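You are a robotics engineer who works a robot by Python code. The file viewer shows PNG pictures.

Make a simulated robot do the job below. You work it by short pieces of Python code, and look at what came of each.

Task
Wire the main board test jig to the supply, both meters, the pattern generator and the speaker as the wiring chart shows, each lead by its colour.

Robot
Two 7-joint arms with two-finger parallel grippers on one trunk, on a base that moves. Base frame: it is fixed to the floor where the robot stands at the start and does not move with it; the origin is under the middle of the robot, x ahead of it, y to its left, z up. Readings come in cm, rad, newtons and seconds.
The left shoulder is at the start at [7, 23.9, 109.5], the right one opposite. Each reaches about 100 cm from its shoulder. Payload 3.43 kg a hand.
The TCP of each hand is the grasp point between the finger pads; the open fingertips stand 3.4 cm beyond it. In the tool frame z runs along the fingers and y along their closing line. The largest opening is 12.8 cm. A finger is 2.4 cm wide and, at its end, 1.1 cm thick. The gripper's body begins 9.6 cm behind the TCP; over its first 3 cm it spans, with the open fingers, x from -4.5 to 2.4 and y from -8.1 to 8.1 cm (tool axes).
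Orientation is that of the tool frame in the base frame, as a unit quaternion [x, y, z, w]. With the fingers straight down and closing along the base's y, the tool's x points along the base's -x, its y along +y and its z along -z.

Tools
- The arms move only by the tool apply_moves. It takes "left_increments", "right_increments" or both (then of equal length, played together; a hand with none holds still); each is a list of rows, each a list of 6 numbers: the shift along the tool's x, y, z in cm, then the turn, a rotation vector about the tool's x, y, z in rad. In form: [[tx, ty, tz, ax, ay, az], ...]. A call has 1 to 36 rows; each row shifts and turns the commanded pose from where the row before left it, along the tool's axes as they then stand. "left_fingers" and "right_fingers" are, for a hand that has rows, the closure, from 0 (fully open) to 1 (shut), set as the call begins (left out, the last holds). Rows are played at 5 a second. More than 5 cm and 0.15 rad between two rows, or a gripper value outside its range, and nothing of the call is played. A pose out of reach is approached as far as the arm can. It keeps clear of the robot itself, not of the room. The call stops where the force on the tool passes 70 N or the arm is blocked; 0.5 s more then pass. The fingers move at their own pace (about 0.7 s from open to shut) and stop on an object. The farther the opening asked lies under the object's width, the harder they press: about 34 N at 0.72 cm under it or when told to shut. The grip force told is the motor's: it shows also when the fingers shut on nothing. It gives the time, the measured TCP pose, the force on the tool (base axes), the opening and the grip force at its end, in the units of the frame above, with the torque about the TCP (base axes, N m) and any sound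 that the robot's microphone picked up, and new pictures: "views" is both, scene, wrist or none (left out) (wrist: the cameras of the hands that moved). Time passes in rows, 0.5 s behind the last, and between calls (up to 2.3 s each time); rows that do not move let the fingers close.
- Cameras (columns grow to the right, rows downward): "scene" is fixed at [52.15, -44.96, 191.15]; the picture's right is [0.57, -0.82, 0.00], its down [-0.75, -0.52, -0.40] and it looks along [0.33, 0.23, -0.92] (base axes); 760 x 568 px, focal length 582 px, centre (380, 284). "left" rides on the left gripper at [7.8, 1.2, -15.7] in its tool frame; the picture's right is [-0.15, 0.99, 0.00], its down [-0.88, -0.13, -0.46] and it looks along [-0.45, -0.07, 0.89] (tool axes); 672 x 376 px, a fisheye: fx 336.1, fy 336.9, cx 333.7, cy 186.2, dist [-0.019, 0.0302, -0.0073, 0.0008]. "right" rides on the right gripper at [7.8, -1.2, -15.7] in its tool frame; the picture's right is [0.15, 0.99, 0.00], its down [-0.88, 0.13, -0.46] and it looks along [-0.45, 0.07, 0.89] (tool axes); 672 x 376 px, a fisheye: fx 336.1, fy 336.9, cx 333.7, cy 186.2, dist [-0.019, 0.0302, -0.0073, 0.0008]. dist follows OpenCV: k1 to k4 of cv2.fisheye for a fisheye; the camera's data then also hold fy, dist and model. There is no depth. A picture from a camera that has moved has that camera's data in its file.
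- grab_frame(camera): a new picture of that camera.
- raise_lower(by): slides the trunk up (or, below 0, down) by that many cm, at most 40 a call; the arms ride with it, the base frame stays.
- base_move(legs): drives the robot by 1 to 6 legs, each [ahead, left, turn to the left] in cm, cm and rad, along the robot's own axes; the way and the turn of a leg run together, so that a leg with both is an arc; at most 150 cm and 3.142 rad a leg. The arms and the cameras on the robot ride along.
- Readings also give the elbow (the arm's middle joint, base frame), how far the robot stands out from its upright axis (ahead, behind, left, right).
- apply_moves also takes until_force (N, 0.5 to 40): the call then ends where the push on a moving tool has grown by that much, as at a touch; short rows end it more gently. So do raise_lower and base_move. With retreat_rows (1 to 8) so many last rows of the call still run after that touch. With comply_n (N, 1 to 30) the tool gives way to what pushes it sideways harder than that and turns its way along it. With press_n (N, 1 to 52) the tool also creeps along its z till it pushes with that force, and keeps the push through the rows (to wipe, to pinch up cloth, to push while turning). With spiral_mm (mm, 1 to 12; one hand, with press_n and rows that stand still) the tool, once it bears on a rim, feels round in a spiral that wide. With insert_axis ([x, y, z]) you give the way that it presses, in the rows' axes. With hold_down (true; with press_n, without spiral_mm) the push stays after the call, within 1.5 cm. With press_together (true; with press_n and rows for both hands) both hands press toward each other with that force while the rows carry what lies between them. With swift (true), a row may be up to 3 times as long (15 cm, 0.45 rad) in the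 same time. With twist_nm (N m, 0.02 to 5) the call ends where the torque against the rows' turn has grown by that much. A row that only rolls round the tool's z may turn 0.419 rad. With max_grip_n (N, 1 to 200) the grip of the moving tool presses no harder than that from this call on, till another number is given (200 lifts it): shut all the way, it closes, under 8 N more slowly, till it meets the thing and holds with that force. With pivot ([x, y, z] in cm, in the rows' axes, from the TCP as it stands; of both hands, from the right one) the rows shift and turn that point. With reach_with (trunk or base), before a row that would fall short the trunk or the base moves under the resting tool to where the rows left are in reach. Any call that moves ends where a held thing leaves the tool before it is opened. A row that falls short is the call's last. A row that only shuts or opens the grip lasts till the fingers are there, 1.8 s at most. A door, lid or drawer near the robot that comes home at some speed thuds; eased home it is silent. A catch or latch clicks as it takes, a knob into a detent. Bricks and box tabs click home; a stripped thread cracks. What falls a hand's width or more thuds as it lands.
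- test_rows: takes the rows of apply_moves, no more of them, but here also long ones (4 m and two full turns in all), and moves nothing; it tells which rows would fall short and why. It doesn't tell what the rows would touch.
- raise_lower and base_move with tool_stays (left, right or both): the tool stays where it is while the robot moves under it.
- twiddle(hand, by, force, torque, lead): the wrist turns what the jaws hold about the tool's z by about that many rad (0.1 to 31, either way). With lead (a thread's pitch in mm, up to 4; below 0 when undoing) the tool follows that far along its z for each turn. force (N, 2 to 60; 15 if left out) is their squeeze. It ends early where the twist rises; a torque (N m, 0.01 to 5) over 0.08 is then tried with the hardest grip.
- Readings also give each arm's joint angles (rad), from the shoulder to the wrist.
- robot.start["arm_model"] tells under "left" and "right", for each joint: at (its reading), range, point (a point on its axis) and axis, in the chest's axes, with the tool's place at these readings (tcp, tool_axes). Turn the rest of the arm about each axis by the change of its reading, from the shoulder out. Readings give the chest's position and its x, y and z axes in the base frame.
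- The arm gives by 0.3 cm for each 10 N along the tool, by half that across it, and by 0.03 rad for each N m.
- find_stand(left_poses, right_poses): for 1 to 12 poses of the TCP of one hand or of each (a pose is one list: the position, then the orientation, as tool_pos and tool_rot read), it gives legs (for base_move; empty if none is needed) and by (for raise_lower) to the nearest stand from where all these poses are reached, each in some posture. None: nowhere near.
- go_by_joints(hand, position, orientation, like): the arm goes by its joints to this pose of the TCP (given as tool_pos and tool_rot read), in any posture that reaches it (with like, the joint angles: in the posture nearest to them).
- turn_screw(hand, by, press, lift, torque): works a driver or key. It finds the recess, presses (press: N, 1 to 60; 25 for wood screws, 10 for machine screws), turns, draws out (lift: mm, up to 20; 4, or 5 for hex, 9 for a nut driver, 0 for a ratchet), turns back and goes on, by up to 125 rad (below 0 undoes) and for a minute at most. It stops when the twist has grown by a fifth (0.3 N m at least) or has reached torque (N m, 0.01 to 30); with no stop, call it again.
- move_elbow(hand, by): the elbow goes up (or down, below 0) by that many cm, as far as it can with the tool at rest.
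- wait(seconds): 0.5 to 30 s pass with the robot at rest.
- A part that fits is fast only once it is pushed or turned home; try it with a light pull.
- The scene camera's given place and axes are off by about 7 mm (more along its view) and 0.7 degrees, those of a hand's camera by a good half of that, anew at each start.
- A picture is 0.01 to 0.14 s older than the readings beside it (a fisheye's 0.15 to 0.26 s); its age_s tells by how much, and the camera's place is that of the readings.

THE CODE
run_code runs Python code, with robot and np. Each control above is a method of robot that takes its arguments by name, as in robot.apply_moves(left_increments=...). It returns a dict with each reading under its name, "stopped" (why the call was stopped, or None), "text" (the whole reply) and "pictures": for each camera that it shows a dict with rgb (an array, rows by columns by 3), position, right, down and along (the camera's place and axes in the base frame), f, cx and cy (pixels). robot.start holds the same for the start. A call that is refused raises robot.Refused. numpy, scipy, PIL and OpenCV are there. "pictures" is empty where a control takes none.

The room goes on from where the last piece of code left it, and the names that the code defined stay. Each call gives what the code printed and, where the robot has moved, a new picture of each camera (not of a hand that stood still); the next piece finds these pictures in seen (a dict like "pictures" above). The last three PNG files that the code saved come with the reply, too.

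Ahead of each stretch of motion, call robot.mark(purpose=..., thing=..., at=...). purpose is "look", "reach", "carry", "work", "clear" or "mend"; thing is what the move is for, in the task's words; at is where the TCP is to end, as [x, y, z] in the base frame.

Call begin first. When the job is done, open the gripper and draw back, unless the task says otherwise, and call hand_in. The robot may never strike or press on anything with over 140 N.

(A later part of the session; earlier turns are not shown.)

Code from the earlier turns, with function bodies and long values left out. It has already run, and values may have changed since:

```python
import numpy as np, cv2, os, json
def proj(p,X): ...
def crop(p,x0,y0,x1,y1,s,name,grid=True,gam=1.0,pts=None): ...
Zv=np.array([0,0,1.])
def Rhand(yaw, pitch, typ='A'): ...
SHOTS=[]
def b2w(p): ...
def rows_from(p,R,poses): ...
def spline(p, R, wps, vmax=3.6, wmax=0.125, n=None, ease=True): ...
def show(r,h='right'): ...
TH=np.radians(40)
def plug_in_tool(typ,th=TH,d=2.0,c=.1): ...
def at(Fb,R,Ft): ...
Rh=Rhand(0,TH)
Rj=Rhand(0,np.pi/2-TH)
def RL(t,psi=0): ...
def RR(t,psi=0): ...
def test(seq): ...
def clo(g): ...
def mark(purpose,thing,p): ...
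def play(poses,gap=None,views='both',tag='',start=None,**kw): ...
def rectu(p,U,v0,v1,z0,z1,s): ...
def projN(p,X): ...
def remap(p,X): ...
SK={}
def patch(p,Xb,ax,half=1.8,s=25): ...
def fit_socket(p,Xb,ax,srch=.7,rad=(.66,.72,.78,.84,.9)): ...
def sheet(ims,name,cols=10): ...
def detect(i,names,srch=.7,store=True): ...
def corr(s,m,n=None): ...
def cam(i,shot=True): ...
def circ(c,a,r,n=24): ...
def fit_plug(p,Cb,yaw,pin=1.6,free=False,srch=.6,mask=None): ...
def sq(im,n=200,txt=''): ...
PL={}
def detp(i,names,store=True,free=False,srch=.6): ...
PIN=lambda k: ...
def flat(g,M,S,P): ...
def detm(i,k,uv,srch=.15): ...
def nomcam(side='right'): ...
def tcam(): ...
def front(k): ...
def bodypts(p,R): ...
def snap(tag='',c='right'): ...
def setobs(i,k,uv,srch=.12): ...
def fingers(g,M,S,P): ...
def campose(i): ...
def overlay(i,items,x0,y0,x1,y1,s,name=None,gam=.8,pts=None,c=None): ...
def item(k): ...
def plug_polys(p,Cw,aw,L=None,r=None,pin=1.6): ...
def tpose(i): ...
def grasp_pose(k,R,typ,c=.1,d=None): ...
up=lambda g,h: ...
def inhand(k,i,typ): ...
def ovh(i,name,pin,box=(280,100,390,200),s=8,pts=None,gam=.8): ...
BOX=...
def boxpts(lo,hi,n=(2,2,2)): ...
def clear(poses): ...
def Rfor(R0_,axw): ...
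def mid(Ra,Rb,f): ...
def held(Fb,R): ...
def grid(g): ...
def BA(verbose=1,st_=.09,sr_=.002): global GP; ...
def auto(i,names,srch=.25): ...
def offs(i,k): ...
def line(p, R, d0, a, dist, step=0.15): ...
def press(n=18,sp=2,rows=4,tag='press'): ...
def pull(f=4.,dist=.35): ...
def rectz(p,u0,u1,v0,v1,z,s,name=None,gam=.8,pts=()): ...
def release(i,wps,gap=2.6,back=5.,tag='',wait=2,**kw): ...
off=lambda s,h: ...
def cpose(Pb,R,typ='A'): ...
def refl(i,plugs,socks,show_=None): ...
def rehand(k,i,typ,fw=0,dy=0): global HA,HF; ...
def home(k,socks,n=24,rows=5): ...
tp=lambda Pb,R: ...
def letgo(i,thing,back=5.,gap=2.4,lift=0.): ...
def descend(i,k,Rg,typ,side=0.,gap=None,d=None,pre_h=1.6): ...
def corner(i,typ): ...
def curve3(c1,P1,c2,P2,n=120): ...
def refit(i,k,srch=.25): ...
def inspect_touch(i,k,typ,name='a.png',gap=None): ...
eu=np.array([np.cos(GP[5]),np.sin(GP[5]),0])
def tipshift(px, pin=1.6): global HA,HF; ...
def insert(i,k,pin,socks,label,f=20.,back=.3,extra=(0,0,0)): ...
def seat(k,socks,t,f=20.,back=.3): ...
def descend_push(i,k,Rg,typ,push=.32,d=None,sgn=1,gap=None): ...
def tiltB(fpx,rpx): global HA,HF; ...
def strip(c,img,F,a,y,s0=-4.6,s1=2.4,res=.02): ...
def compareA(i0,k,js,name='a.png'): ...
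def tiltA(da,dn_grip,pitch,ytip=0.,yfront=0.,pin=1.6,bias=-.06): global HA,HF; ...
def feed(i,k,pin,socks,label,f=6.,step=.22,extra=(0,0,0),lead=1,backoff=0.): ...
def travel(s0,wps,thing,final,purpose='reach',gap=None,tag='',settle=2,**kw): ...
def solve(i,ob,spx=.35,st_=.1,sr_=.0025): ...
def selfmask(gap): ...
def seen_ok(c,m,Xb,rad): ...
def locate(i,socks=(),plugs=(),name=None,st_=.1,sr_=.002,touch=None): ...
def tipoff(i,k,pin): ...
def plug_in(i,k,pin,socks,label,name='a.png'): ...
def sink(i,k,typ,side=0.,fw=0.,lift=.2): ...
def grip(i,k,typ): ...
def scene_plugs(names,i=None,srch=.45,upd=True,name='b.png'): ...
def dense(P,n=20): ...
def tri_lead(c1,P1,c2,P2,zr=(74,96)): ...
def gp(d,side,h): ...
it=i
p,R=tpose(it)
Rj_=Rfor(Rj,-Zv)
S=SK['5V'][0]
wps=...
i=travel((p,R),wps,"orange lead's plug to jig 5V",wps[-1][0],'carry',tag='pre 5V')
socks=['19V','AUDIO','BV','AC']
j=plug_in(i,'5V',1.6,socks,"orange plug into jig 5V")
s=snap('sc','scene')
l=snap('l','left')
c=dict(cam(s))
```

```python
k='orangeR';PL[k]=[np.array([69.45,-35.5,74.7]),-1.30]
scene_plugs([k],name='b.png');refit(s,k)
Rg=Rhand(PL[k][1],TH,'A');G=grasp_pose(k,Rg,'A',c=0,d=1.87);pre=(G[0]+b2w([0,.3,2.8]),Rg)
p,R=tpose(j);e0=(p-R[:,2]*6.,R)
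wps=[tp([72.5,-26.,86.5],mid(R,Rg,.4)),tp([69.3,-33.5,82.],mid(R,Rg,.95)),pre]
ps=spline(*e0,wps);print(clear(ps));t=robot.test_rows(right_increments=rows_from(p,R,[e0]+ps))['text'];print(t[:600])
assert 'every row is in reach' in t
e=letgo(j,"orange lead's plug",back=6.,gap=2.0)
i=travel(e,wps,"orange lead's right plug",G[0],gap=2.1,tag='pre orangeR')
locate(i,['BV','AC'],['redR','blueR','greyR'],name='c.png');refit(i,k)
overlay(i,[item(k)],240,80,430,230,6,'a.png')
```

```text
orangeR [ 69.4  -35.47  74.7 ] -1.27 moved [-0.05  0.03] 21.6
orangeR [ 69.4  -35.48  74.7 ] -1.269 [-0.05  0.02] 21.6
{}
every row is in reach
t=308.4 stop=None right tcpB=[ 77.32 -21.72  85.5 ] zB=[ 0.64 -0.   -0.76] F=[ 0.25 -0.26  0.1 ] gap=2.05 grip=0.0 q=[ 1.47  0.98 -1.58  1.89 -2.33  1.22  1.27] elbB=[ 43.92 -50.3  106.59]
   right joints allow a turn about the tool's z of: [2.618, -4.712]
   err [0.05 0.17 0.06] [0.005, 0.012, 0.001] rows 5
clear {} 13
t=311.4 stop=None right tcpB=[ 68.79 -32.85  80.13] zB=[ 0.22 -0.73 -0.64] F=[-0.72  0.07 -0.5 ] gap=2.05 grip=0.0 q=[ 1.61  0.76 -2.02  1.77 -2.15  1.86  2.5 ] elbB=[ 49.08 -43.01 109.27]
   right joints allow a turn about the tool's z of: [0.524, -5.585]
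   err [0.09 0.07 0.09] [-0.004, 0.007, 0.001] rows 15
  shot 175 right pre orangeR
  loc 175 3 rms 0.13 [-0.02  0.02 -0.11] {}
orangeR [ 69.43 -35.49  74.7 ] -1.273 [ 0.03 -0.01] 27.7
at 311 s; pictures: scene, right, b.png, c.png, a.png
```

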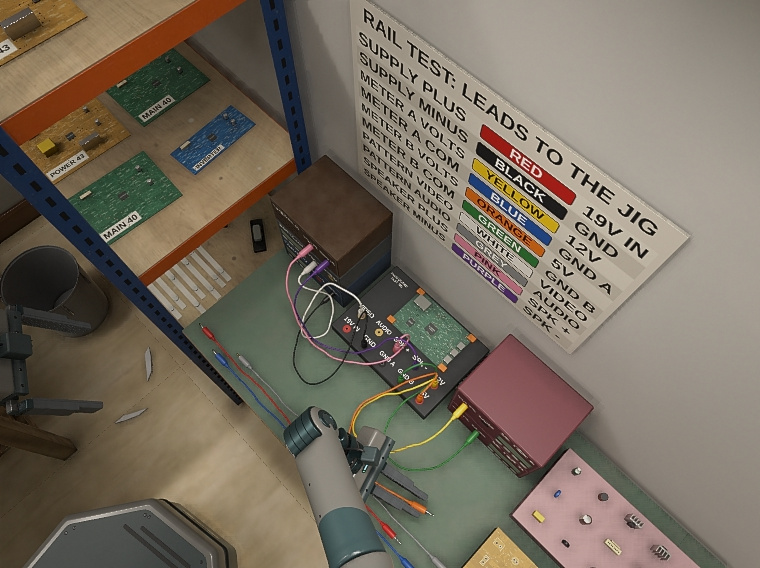

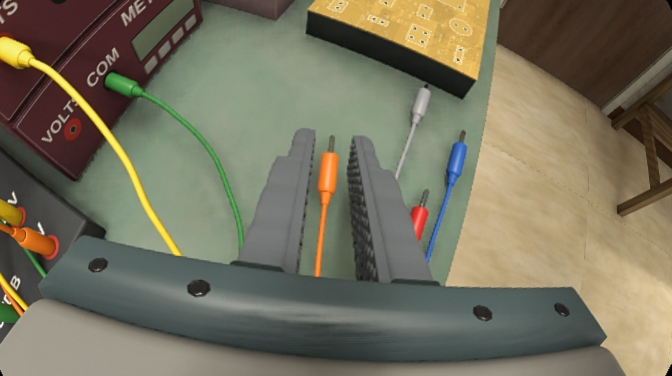

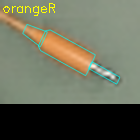

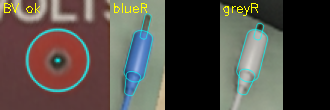

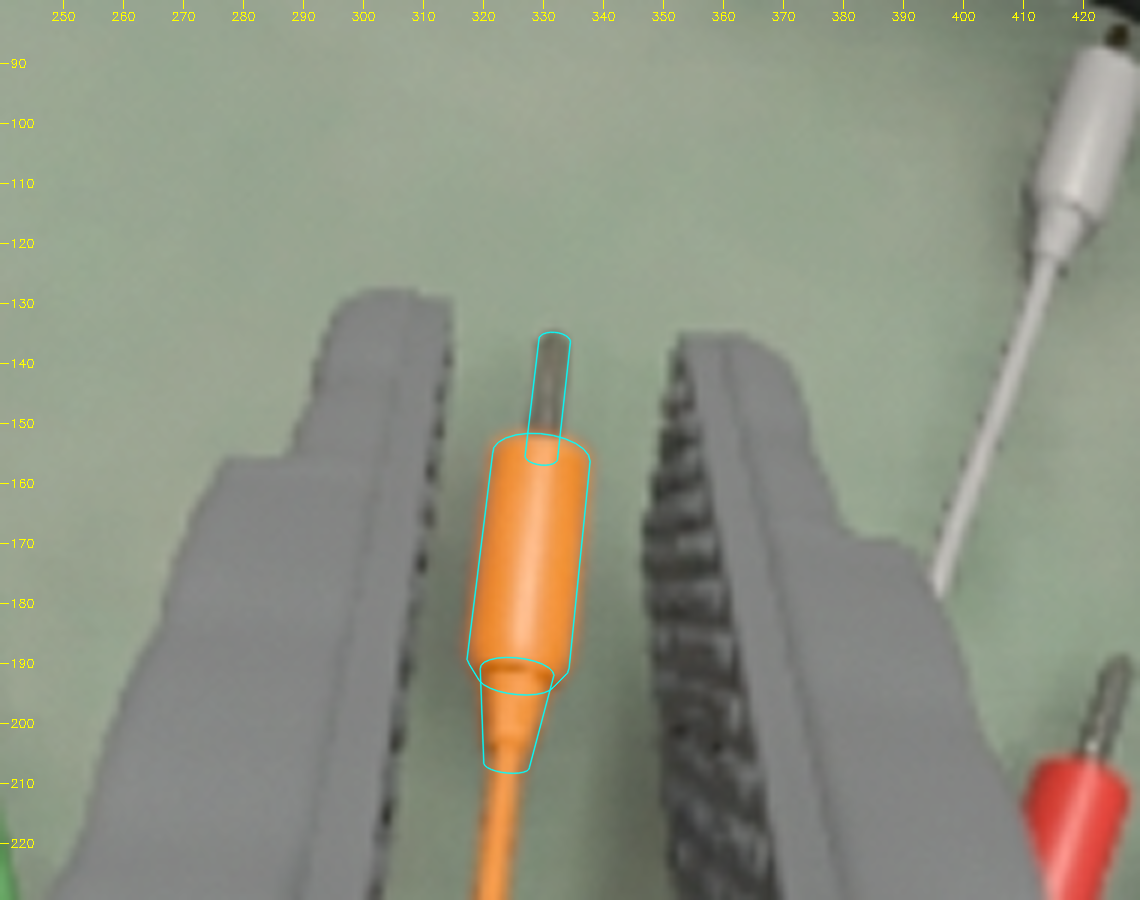

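```python
Rg=Rhand(PL[k][1],TH,'A')
i=descend(i,k,Rg,'A',d=1.92)
locate(i,['BV','AC'],['redR','blueR','greyR'],touch='A')
h=inspect_touch(i,k,'A','c.png');refit(i,k,.15)
if h<.08:
    it=i;j=grip(i,k,'A');compareA(i,k,[j],'a.png');ovh(j,'b.png',1.6)
```

```text
t=314.2 stop=stopped in row 8 (right hand): the force on the tool changed by as much as was asked; the commanded pose now lies on the row's line, as far along as the tool got right tcpB=[ 68.67 -33.11  77.08] zB=[ 0.22 -0.73 -0.64] F=[ 1.51 -0.43  0.4 ] gap=2.06 grip=0.4 q=[ 1.55  0.76 -2.02  1.74 -2.19  1.83  2.52] elbB=[ 48.78 -42.75 107.64]
   right joints allow a turn about the tool's z of: [0.524, -5.585] | stopped in row 8 (right hand): the force on the tool changed by as much as was asked; the commanded pose now lies on the row's line, as far along as the tool got
   err [-0.05  0.08  0.24] [0.002, 0.001, 0.001] rows 10
  shot 176 right touch orangeR
  loc 176 4 rms 0.19 [-0.04 -0.07 -0.04] {}
corner [ 69.2  -34.95  74.08] above mat -0.05
d 1.94 side -0.05
orangeR [ 69.45 -35.5   74.7 ] -1.268 [ 0.02 -0.01] 28.3
t=315.2 stop=None right tcpB=[ 68.68 -33.13  77.08] zB=[ 0.22 -0.73 -0.65] F=[-0.45 -0.29  1.4 ] gap=1.02 grip=33.8 q=[ 1.55  0.76 -2.02  1.74 -2.19  1.83  2.52] elbB=[ 48.72 -42.94 107.84]
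   right joints allow a turn about the tool's z of: [0.524, -5.585]
   err [ 0.    0.07 -0.11] [-0.0, 0.001, -0.002] rows 3
  shot 177 right grip orangeR
HF [0.53 0.   4.49] [ 0.65 -0.    0.76]
at 315 s; pictures: scene, right, c.png, a.png, b.png
```

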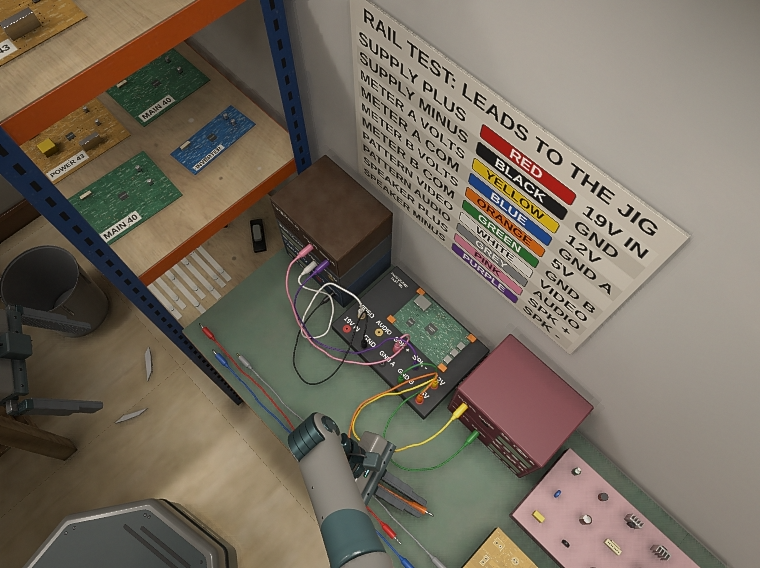

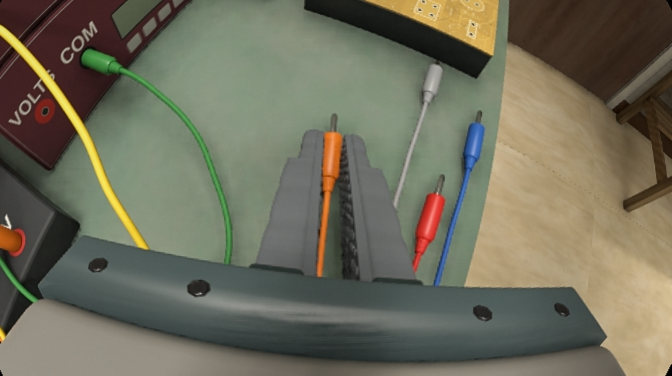

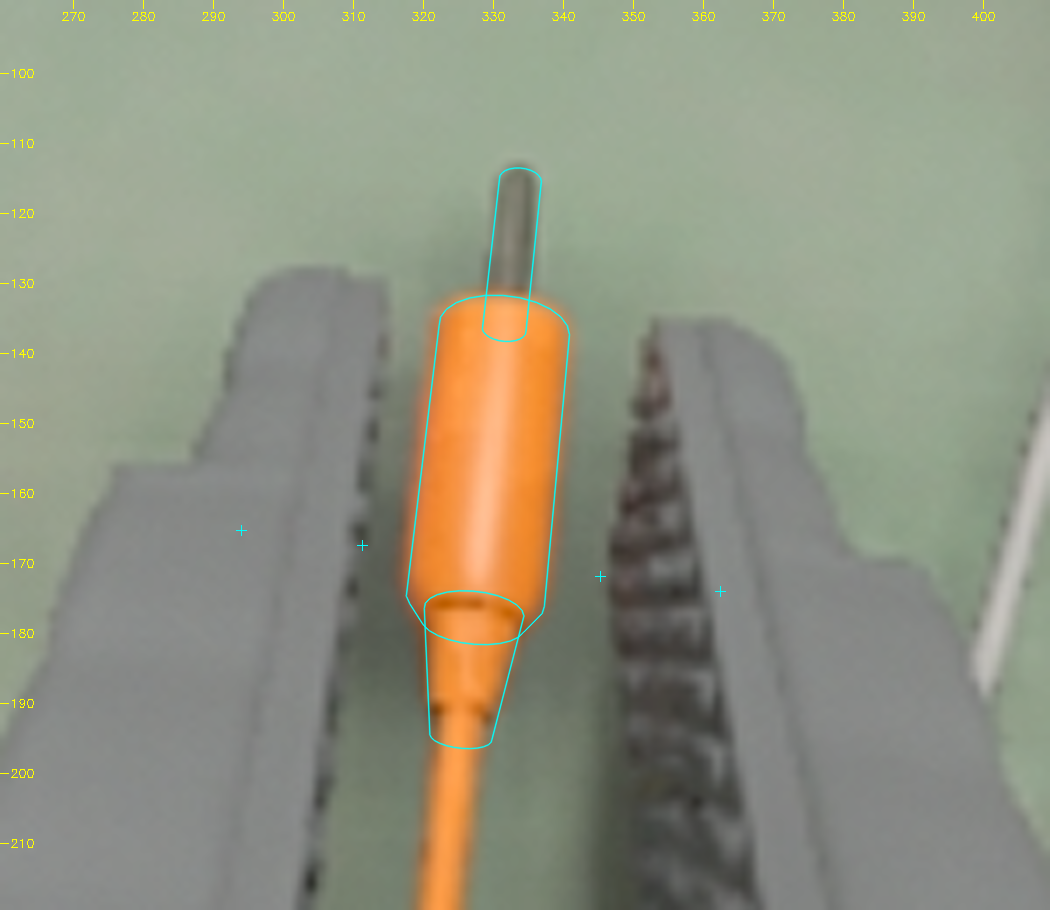

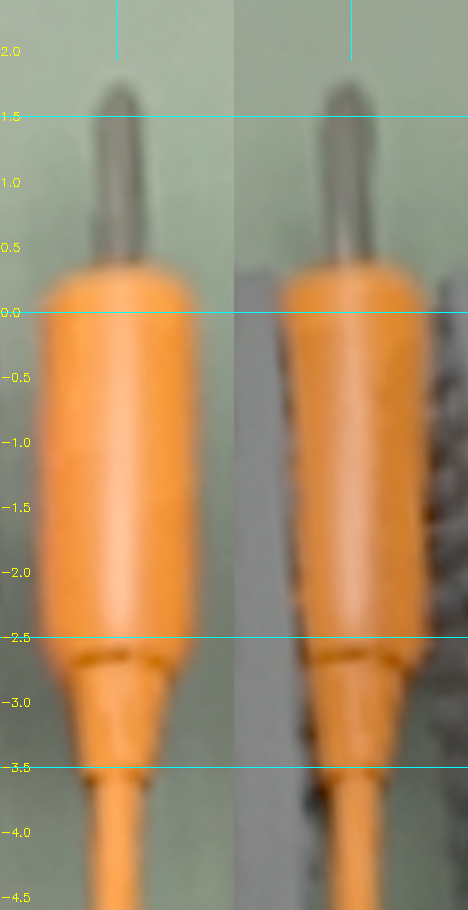

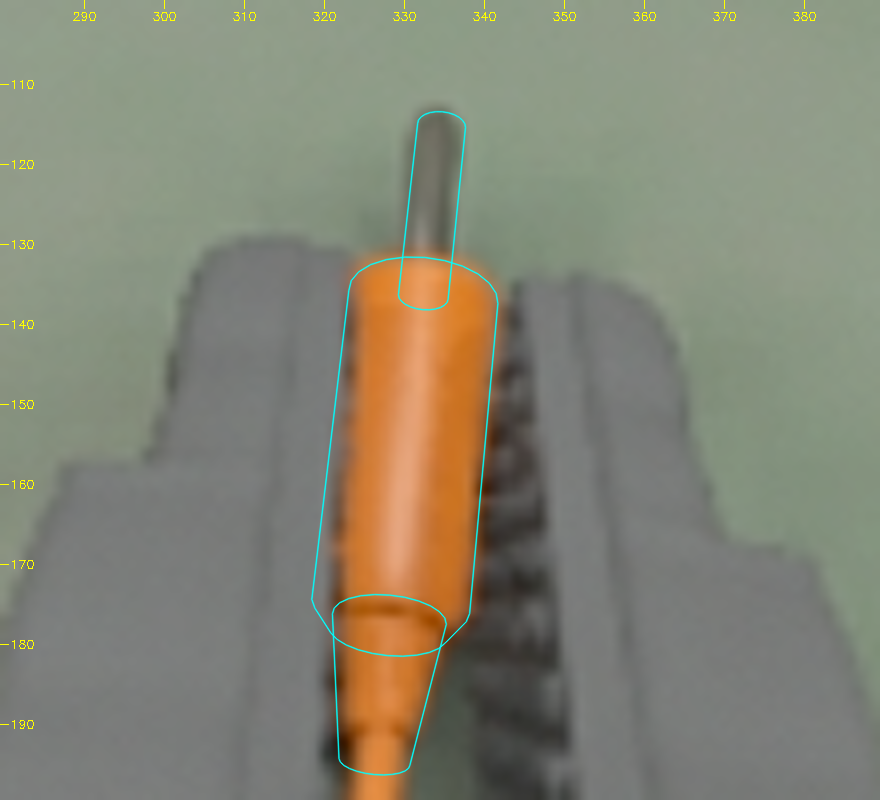

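```python
tiltA(0.01,0,0,-0.04,-0.015)
p,R=tpose(it);Rh_=Rfor(Rh,b2w(eu));S=SK['BV'][0]
wps=[(p+Zv*2.,R),held([73.5,-34.,78.8],mid(R,Rh_,.6)),held([79.,-31.6,78.5],mid(R,Rh_,.97)),held([82.8,-30.1,78.1],Rh_),held(S-eu*2.3,Rh_)]
i=travel((p,R),wps,"orange lead's plug to meter B VOLTS",wps[-1][0],'carry',tag='pre BV',vmax=2.8)
socks=['BV','AC','19V','AUDIO']
locate(i,socks,name='c.png');offs(i,'BV');ovh(i,'a.png',1.6,box=(260,50,410,200),s=6,pts=[proj(cam(i),b2w(S))])
```

```text
HF [ 0.49 -0.01  4.54] [ 0.65 -0.02  0.76]
clear {} 15
t=318.7 stop=None right tcpB=[ 80.62 -29.66  80.36] zB=[ 0.76 -0.02 -0.65] F=[-0.27  0.36  0.1 ] gap=1.02 grip=34.4 q=[ 1.63  1.03 -2.04  1.79 -2.62  0.86  1.55] elbB=[ 41.76 -52.39 109.9 ]
   right joints allow a turn about the tool's z of: [2.618, -4.887]
   err [-0.17 -0.27 -0.13] [0.005, 0.004, -0.005] rows 17
  shot 178 right pre BV
  loc 178 2 rms 0.03 [ 0.05  0.11 -0.02] {}
front [ 84.29 -29.73  77.9 ] axis [1.0, -0.01, -0.004] dist along 2.57 lateral need [0.   0.27 0.05]
at 319 s; pictures: scene, right, c.png, a.png
```

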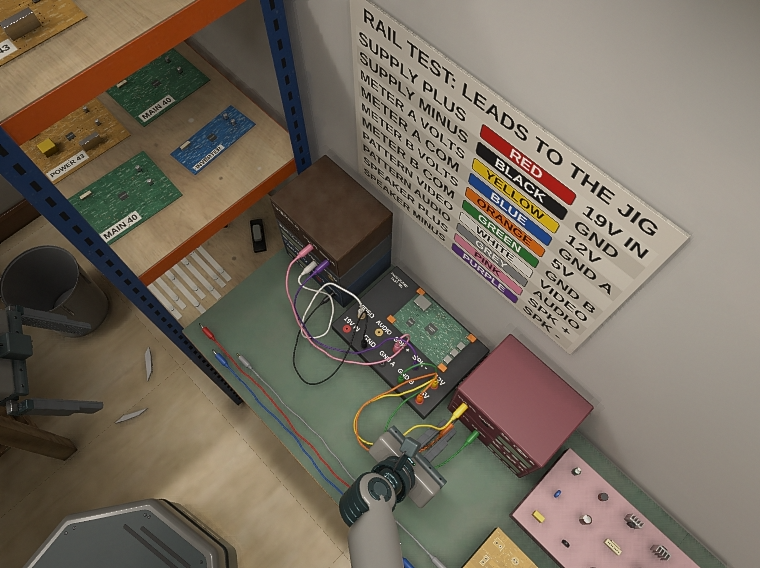

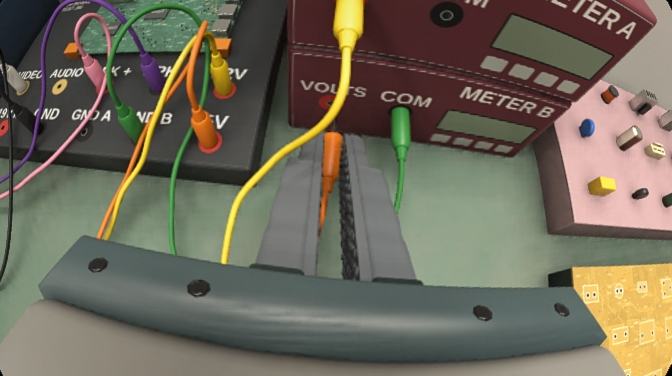

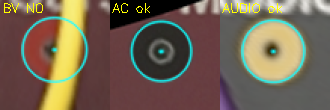

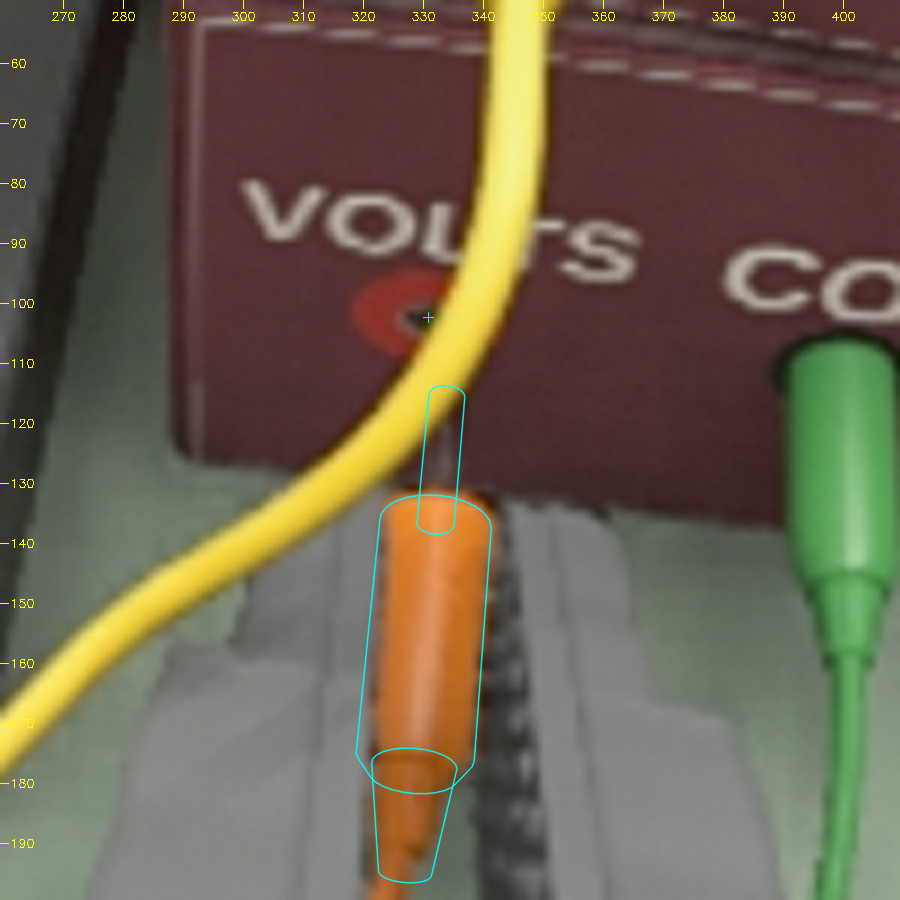

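```python
socks=['BV','AC','19V','AUDIO','GNDA']
j=plug_in(i,'BV',1.6,socks,"orange plug into meter B VOLTS")
```

```text
tip gap 0.97 side [0.   0.27 0.04]
t=319.4 stop=None right tcpB=[ 81.18 -29.35  80.59] zB=[ 0.76 -0.02 -0.65] F=[-0.25  0.77 -0.6 ] gap=1.02 grip=34.1 q=[ 1.63  1.02 -2.03  1.77 -2.61  0.85  1.54] elbB=[ 42.18 -51.79 109.96]
   right joints allow a turn about the tool's z of: [2.618, -4.887]
   err [0.09 0.12 0.09] [-0.0, 0.001, -0.001] rows 2
  shot 179 right aim BV
  loc 179 2 rms 0.06 [ 0.03  0.17 -0.21] {}
tip gap 0.45 side [-0.   -0.06 -0.02]
tip gap 0.45 side [-0.   -0.02 -0.01]
t=321.7 stop=stopped in row 9 (right hand): the force on the tool changed by as much as was asked; the commanded pose now lies on the row's line, as far along as the tool got right tcpB=[ 82.68 -29.33  80.42] zB=[ 0.76 -0.02 -0.65] F=[-0.18 -0.14 -2.1 ] gap=1.02 grip=33.2 q=[ 1.65  1.   -2.06  1.73 -2.58  0.83  1.53] elbB=[ 42.94 -50.99 110.01]
   right joints allow a turn about the tool's z of: [2.618, -4.887] | stopped in row 9 (right hand): the force on the tool changed by as much as was asked; the commanded pose now lies on the row's line, as far along as the tool got
   err [-0.34  0.05 -0.11] [-0.002, 0.004, -0.004] rows 10
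  shot 180 right in BV
  loc 180 2 rms 0.03 [-0.08 -0.05 -0.04] {}
front [ 86.37 -29.44  77.88] axis [1.0, -0.011, -0.007] dist along 0.49 lateral need [ 0.   -0.04  0.06]
t=324.5 stop=None right tcpB=[ 83.2  -29.4   80.35] zB=[ 0.76 -0.02 -0.65] F=[ 2.87 -2.81 -1.  ] gap=1.02 grip=33.9 q=[ 1.64  0.99 -2.04  1.71 -2.58  0.82  1.52] elbB=[ 43.43 -51.25 109.71]
   right joints allow a turn about the tool's z of: [2.618, -4.887] | a touch in row 9; it went on from row 14 | heard: snap
  shot 181 right home BV
  loc 181 2 rms 0.04 [-0.02 -0.15 -0.1 ] {}
front [ 86.92 -29.45  77.86] axis [1.0, -0.01, -0.004] dist along -0.06 lateral need [-0.   -0.04  0.07]
SEATED
at 324 s; pictures: scene, right, a.png
```

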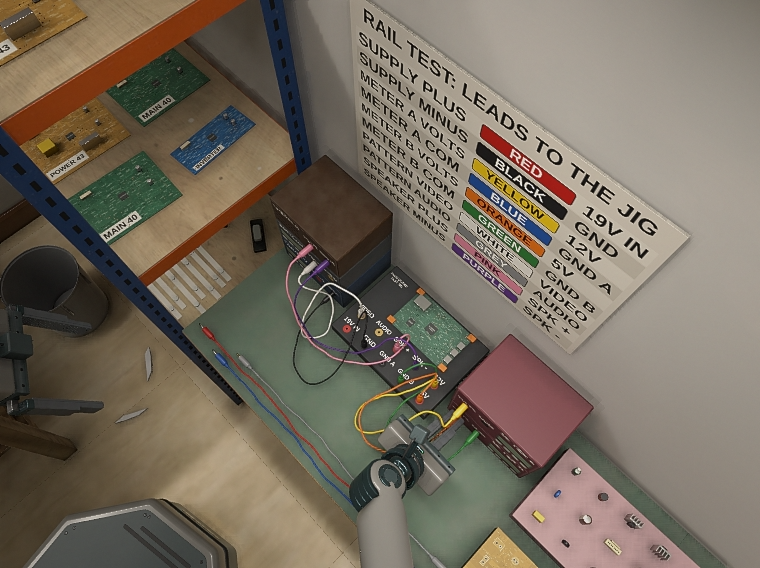

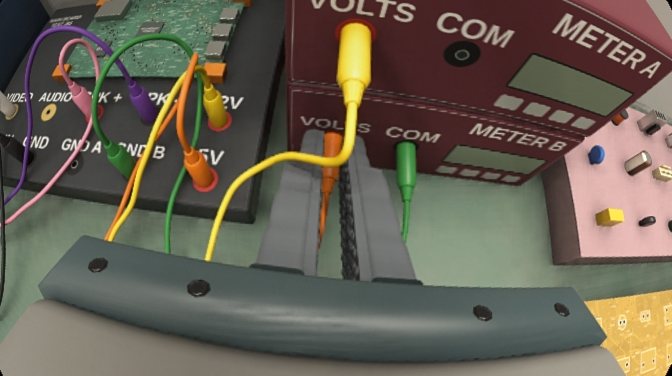

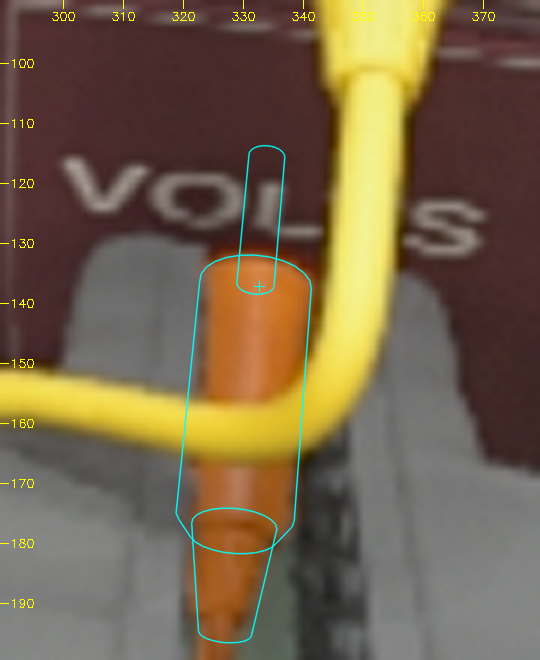

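```python
s=snap('sc','scene');l=snap('l','left')
crop(SHOTS[s],300,280,450,400,7,'a.png',gam=.6)
crop(SHOTS[172],0,0,280,260,4,'b.png',gam=.7)
crop(SHOTS[l],280,170,400,290,8,'c.png',gam=.7);pass
```

```text
shot 182 scene sc
  shot 183 left l
at 324 s; pictures: a.png, b.png, c.png
```

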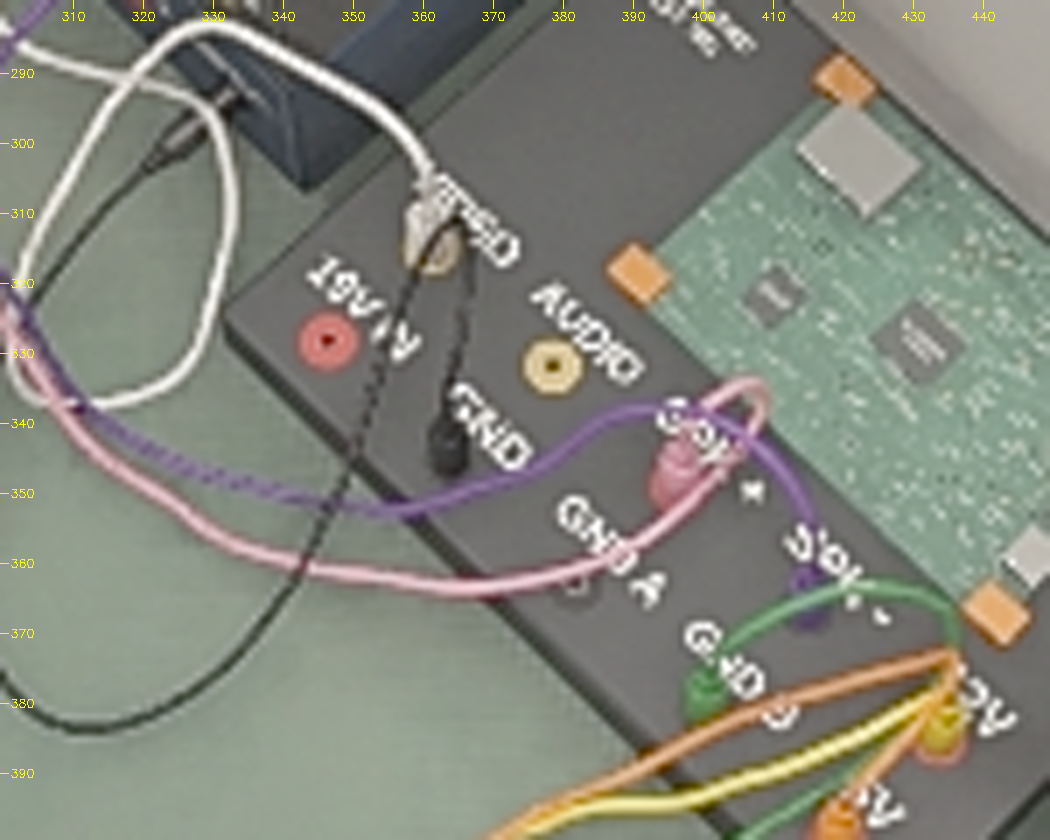

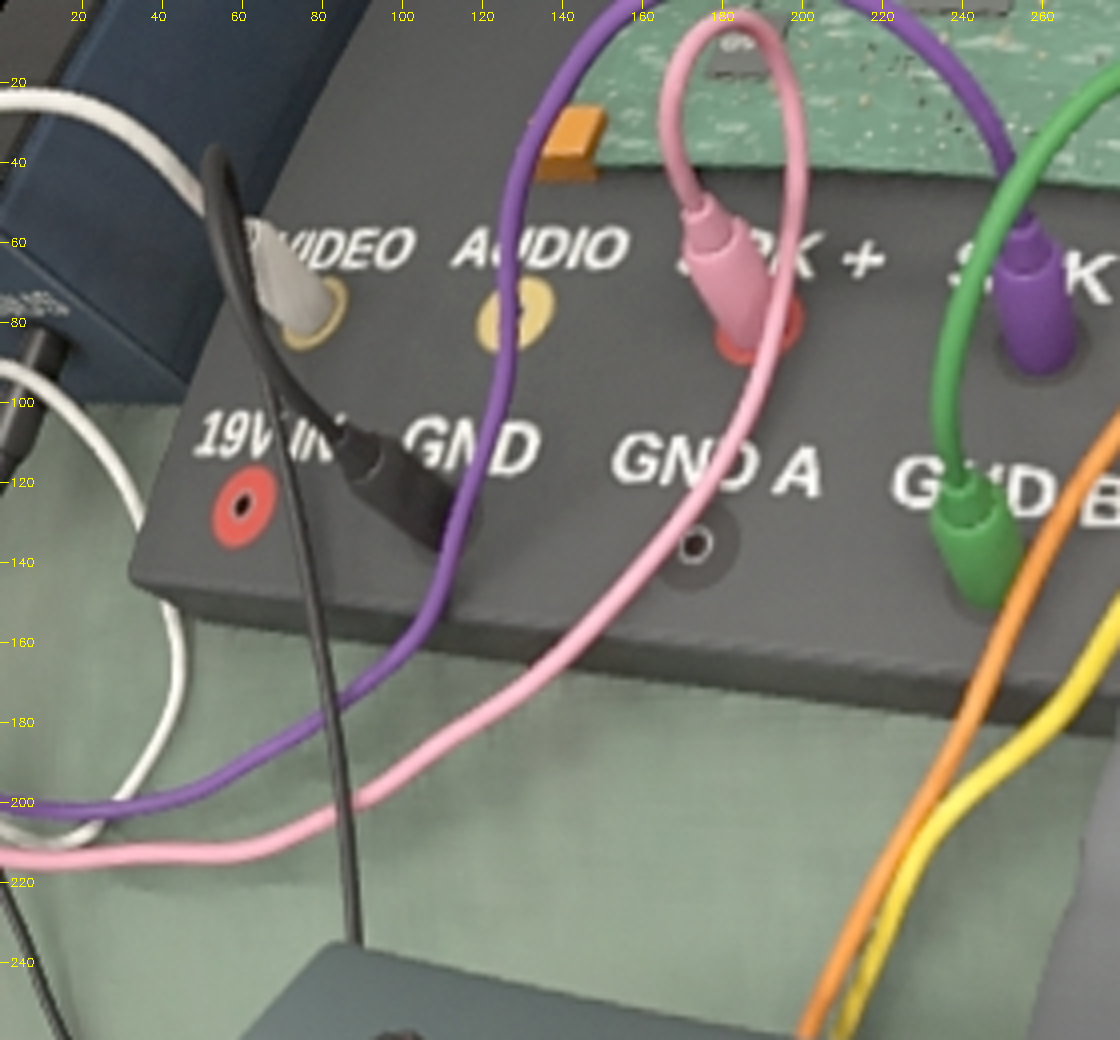

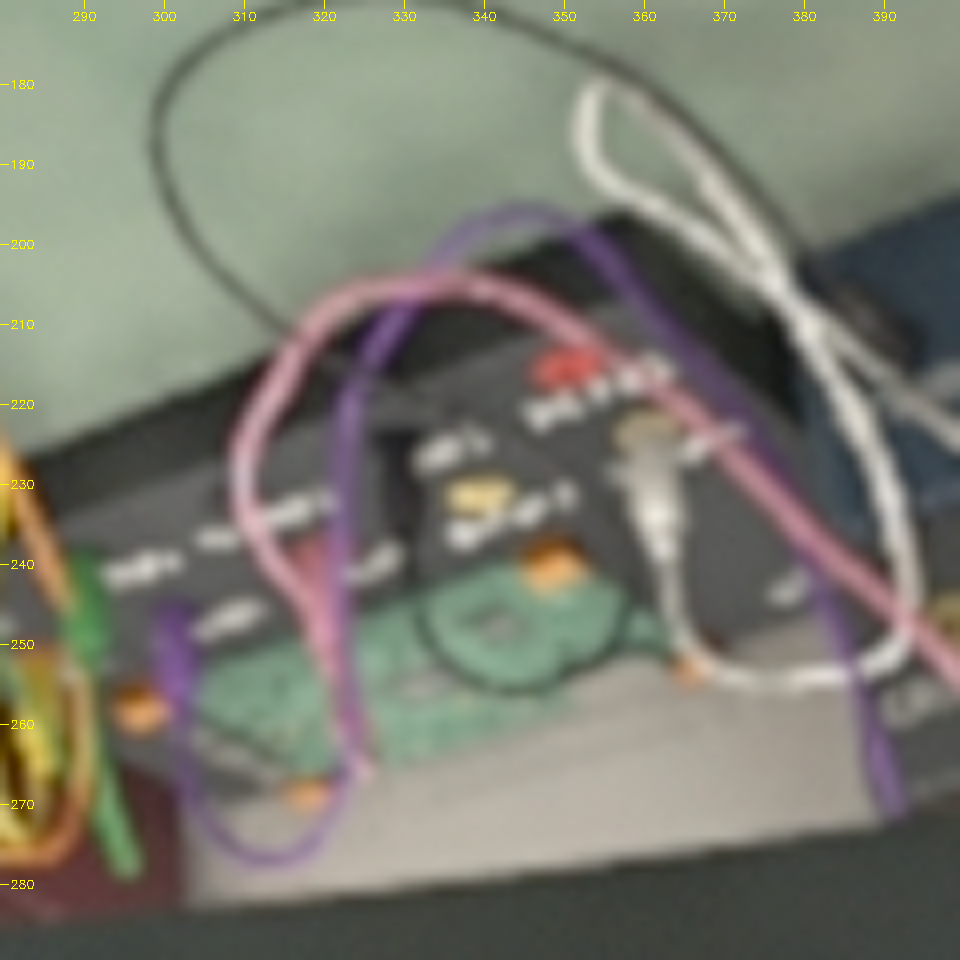

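```python
cs,cl,cr=cam(s),cam(l),cam(172)
Pk_l=[(330,236),(331,243),(334,251),(340,255),(346,256),(353,253),(358,246),(354,240),(345,230),(333,221),(320,214),(306,203),(299,188)]
Pk_s=[(363,338),(365,326),(367,315),(365,311),(360,316),(355,328),(349,347),(343,361),(333,374)]
Pk_r=[(86,108),(72,97),(58,70),(53,45),(53,37),(57,45),(64,80),(72,120),(80,165),(88,232)]
print('black l-s');print(tri_lead(cl,Pk_l,cs,Pk_s))
print('black l-r');print(tri_lead(cl,Pk_l,cr,Pk_r))
Pp_s=[(335,349),(355,353),(366,350),(375,347),(382,342),(390,338),(398,338),(410,346)]
Pp_r=[(20,202),(50,196),(85,175),(105,155),(112,133),(121,110),(126,90),(126,62),(132,35),(145,12),(158,0)]
print('purple r-s');print(tri_lead(cr,Pp_r,cs,Pp_s))
Pi_s=[(312,345),(330,357),(350,361),(366,363),(382,361),(392,356),(402,348),(408,339),(407,334),(401,336)]
Pi_r=[(60,212),(90,200),(130,170),(155,146),(175,122),(190,95),(198,55),(196,20),(185,3),(172,10),(167,30)]
print('pink r-s');print(tri_lead(cr,Pi_r,cs,Pi_s))
print(SK['AUDIO'],SK['GNDA'],SK['19V'])
```

```text
black l-s
[[81.5 -5.1 81.2  0.1]
 [81.8 -5.1 82.6  0.2]
 [84.2 -6.1 83.2  0.1]
 [83.6 -4.5 84.8  0.1]
 [86.3 -4.6 84.1  0.2]
 [87.4 -3.6 83.4  0.1]
 [88.  -2.6 81.9  0.1]
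 [86.5 -2.5 81.1  0.1]
 [86.1 -4.1 78.3  0.2]
 [82.  -4.3 77.9  0.3]
 [79.2 -5.5 77.1  0.3]
 [75.4 -6.  76.3  0.3]
 [73.2 -6.  74.  12.2]]
black l-r
[[82.7 -5.8 80.5  0.7]
 [83.8 -6.4 81.4  0.3]
 [84.4 -6.2 83.1  0.7]
 [85.6 -5.6 83.8  0.3]
 [86.6 -4.8 83.9  0.3]
 [87.5 -3.6 83.3  0.4]
 [87.9 -2.5 81.9  0.3]
 [86.6 -2.6 81.   0.5]
 [84.8 -3.4 79.2  0.6]
 [82.  -4.3 77.9  0.9]
 [79.1 -5.4 77.2  1.4]
 [75.9 -6.4 75.9 14.3]
 [73.2 -6.  74.  49.1]]
purple r-s
[[ 77.4  -4.3  82.1   4.5]
 [ 78.4  -3.2  78.3   2.6]
 [ 80.5  -4.5  76.4   0.1]
 [ 81.9  -6.6  77.3   0.2]
 [ 83.   -7.7  78.7   0.2]
 [ 84.2  -8.6  79.8   0.1]
 [ 85.2  -9.2  80.6   0.1]
 [ 86.   -9.8  82.5   0.1]
 [ 86.8 -10.5  83.9   0.2]
 [ 87.5 -11.5  85.    0. ]
 [ 87.7 -12.4  85.6   0.2]]
pink r-s
[[ 77.5  -3.9  77.7   0.1]
 [ 78.8  -5.   75.7   0.1]
 [ 81.1  -8.8  77.    0.1]
 [ 82.9 -10.4  77.2   0. ]
 [ 84.6 -11.5  77.4   0.2]
 [ 86.7 -12.1  77.2   0.1]
 [ 88.9 -12.5  79.    0.1]
 [ 90.  -12.6  81.2   0.1]
 [ 88.3 -13.4  84.6   0.1]
 [ 89.4 -11.7  82.9   0.1]
 [ 85.5 -13.9  85.9   0.1]]
(array([87.97, -6.39, 77.08]), 2) (array([ 83.73, -11.56,  77.08]), 2) (array([83.82, -1.15, 77.08]), 2)
at 324 s; pictures: none, as the robot has not moved
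```

```python
k='greyR';print(PL[k]);refit(175,k);refit(176,k)
Rg=Rhand(PL[k][1],TH,'B');G=grasp_pose(k,Rg,'B',c=0,d=1.9);pre=(G[0]+b2w([0,.5,2.8]),Rg)
p,R=tpose(j);e0=(p-R[:,2]*5.,R)
wps=[tp([76.,-30.,84.],mid(R,Rg,.05)),tp([69.,-35.,85.5],mid(R,Rg,.5)),tp([65.2,-42.,81.],mid(R,Rg,.95)),pre]
ps=spline(*e0,wps);print(clear(ps),BOX);t=robot.test_rows(right_increments=rows_from(p,R,[e0]+ps))['text'];print(t[:600])
assert 'every row is in reach' in t
e=letgo(j,"orange lead's plug",back=5.,gap=2.0)
i=travel(e,wps,"grey lead's right plug",G[0],gap=2.05,tag='pre greyR')
locate(i,['AC'],['redR','blueR','greyR'],name='c.png')
overlay(i,[item(k)],240,40,430,190,6,'a.png')
```

```text
[array([ 64.96, -44.63,  74.7 ]), np.float64(-1.5570541536316538)]
greyR [ 64.98 -44.65  74.7 ] -1.533 [ 0.02 -0.02] 10.1
greyR [ 64.98 -44.62  74.7 ] -1.511 [0.   0.03] 10.3
{} {'Lstack': ([87.1, 3.2, 70], [102, 21.8, 97.8]), 'Rstack': ([87.1, -46.3, 70], [102, -27.3, 91.3]), 'jig': ([82.1, -25.5, 70], [102, 1.6, 77.2]), 'board': ([90, -22, 70], [102, -4, 79]), 'wall': ([101.5, -200, 0], [120, 200, 250]), 'bench': ([58, -200, 60], [102, 23.5, 74.2]), 'shelf': ([54, 24, 0], [102, 120, 250]), 'pinkblock': ([79, -90, 70], [102, -48, 78]), 'yboard': ([60, -90, 70], [77.5, -47, 77.5])}
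every row is in reach
t=326.3 stop=None right tcpB=[ 79.23 -29.3   83.55] zB=[ 0.76 -0.01 -0.65] F=[ 0.81  0.56 -0.2 ] gap=2.03 grip=0.1 q=[ 1.67  1.07 -2.01  1.87 -2.58  0.92  1.5 ] elbB=[ 40.9  -53.53 110.97]
   right joints allow a turn about the tool's z of: [1.745, -4.887]
   err [-0.11 -0.01 -0.12] [0.001, 0.001, 0.006] rows 5
clear {} 21
t=331.1 stop=None right tcpB=[ 64.54 -41.69  79.94] zB=[ 0.05 -0.76 -0.64] F=[ 0.77  0.25 -1.  ] gap=2.03 grip=0.1 q=[ 1.83  0.83 -2.36  1.78 -1.95  1.72 -0.46] elbB=[ 46.89 -46.07 115.04]
   right joints allow a turn about the tool's z of: [3.491, -2.443]
   err [-0.3   0.05 -0.1 ] [0.003, -0.003, 0.003] rows 23
  shot 184 right pre greyR
  loc 184 2 rms 0.55 [ 0.06 -0.02  0.07] {}
at 331 s; pictures: scene, right, c.png, a.png
```

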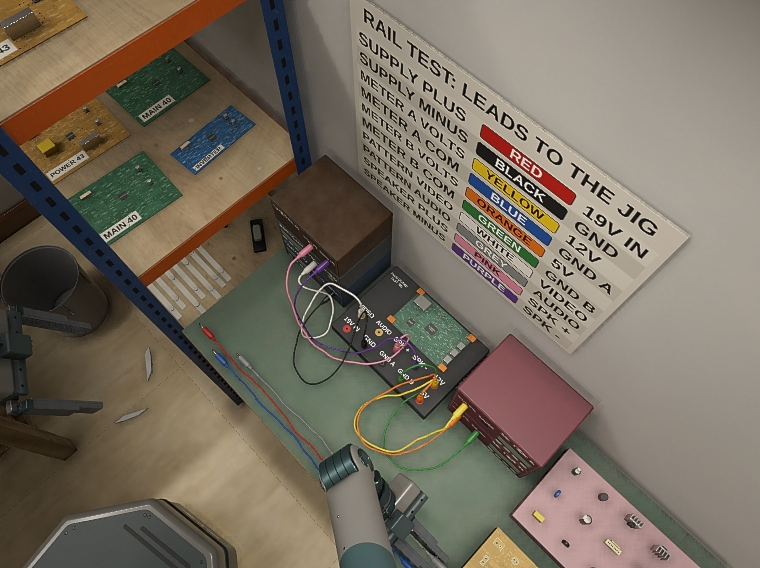

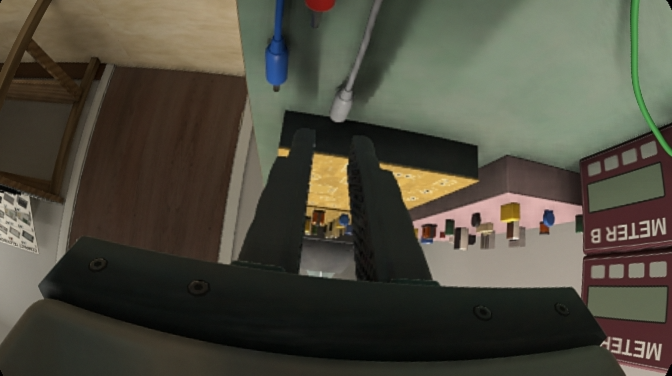

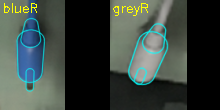

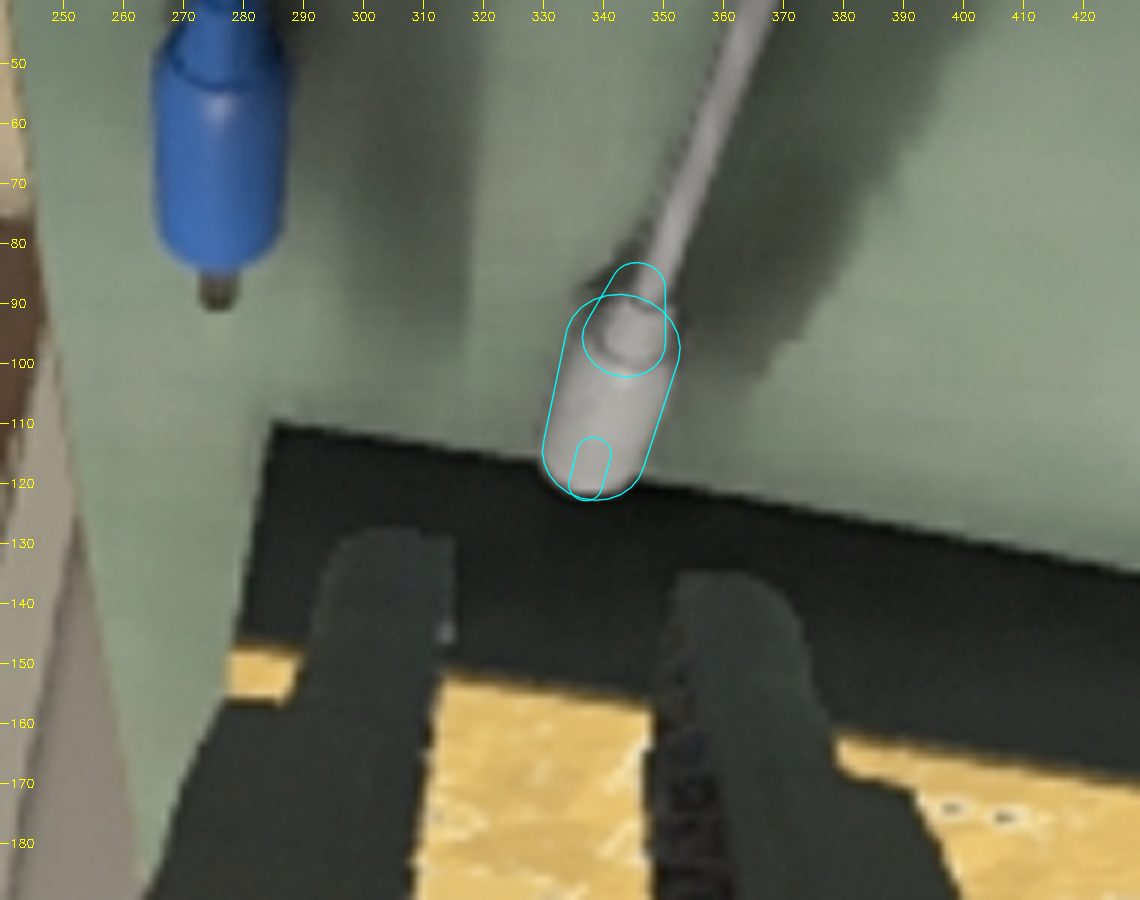

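```python
PL[k]=[np.array([64.97,-44.63,74.7]),-1.555];locate(i,['AC'],['blueR','greyR'])
Rg=Rhand(PL[k][1],TH,'B')
i=descend(i,k,Rg,'B',d=1.92)
locate(i,['AC'],['redR','blueR','greyR'],name='c.png',touch='B')
print(inspect_touch(i,k,'B','a.png'))
```

```text
loc 184 2 rms 0.6 [ 0.05 -0.03  0.08] {}
t=334.3 stop=stopped in row 10 (right hand): the force on the tool changed by as much as was asked; the commanded pose now lies on the row's line, as far along as the tool got right tcpB=[ 65.04 -42.11  77.04] zB=[ 0.01 -0.77 -0.64] F=[ 0.44 -0.73  0.9 ] gap=2.02 grip=0.2 q=[ 1.73  0.82 -2.3   1.7  -1.97  1.72 -0.45] elbB=[ 47.15 -45.37 112.  ]
   right joints allow a turn about the tool's z of: [3.491, -2.443] | stopped in row 10 (right hand): the force on the tool changed by as much as was asked; the commanded pose now lies on the row's line, as far along as the tool got
   err [0.11 0.12 0.2 ] [-0.004, -0.002, 0.0] rows 10
  shot 185 right touch greyR
  loc 185 3 rms 0.26 [ 0.13 -0.07  0.01] {}
corner [ 65.1  -43.86  74.07] above mat -0.07
d 2.12 side 0.14
-0.06689253240246273
at 334 s; pictures: scene, right, c.png, a.png
```

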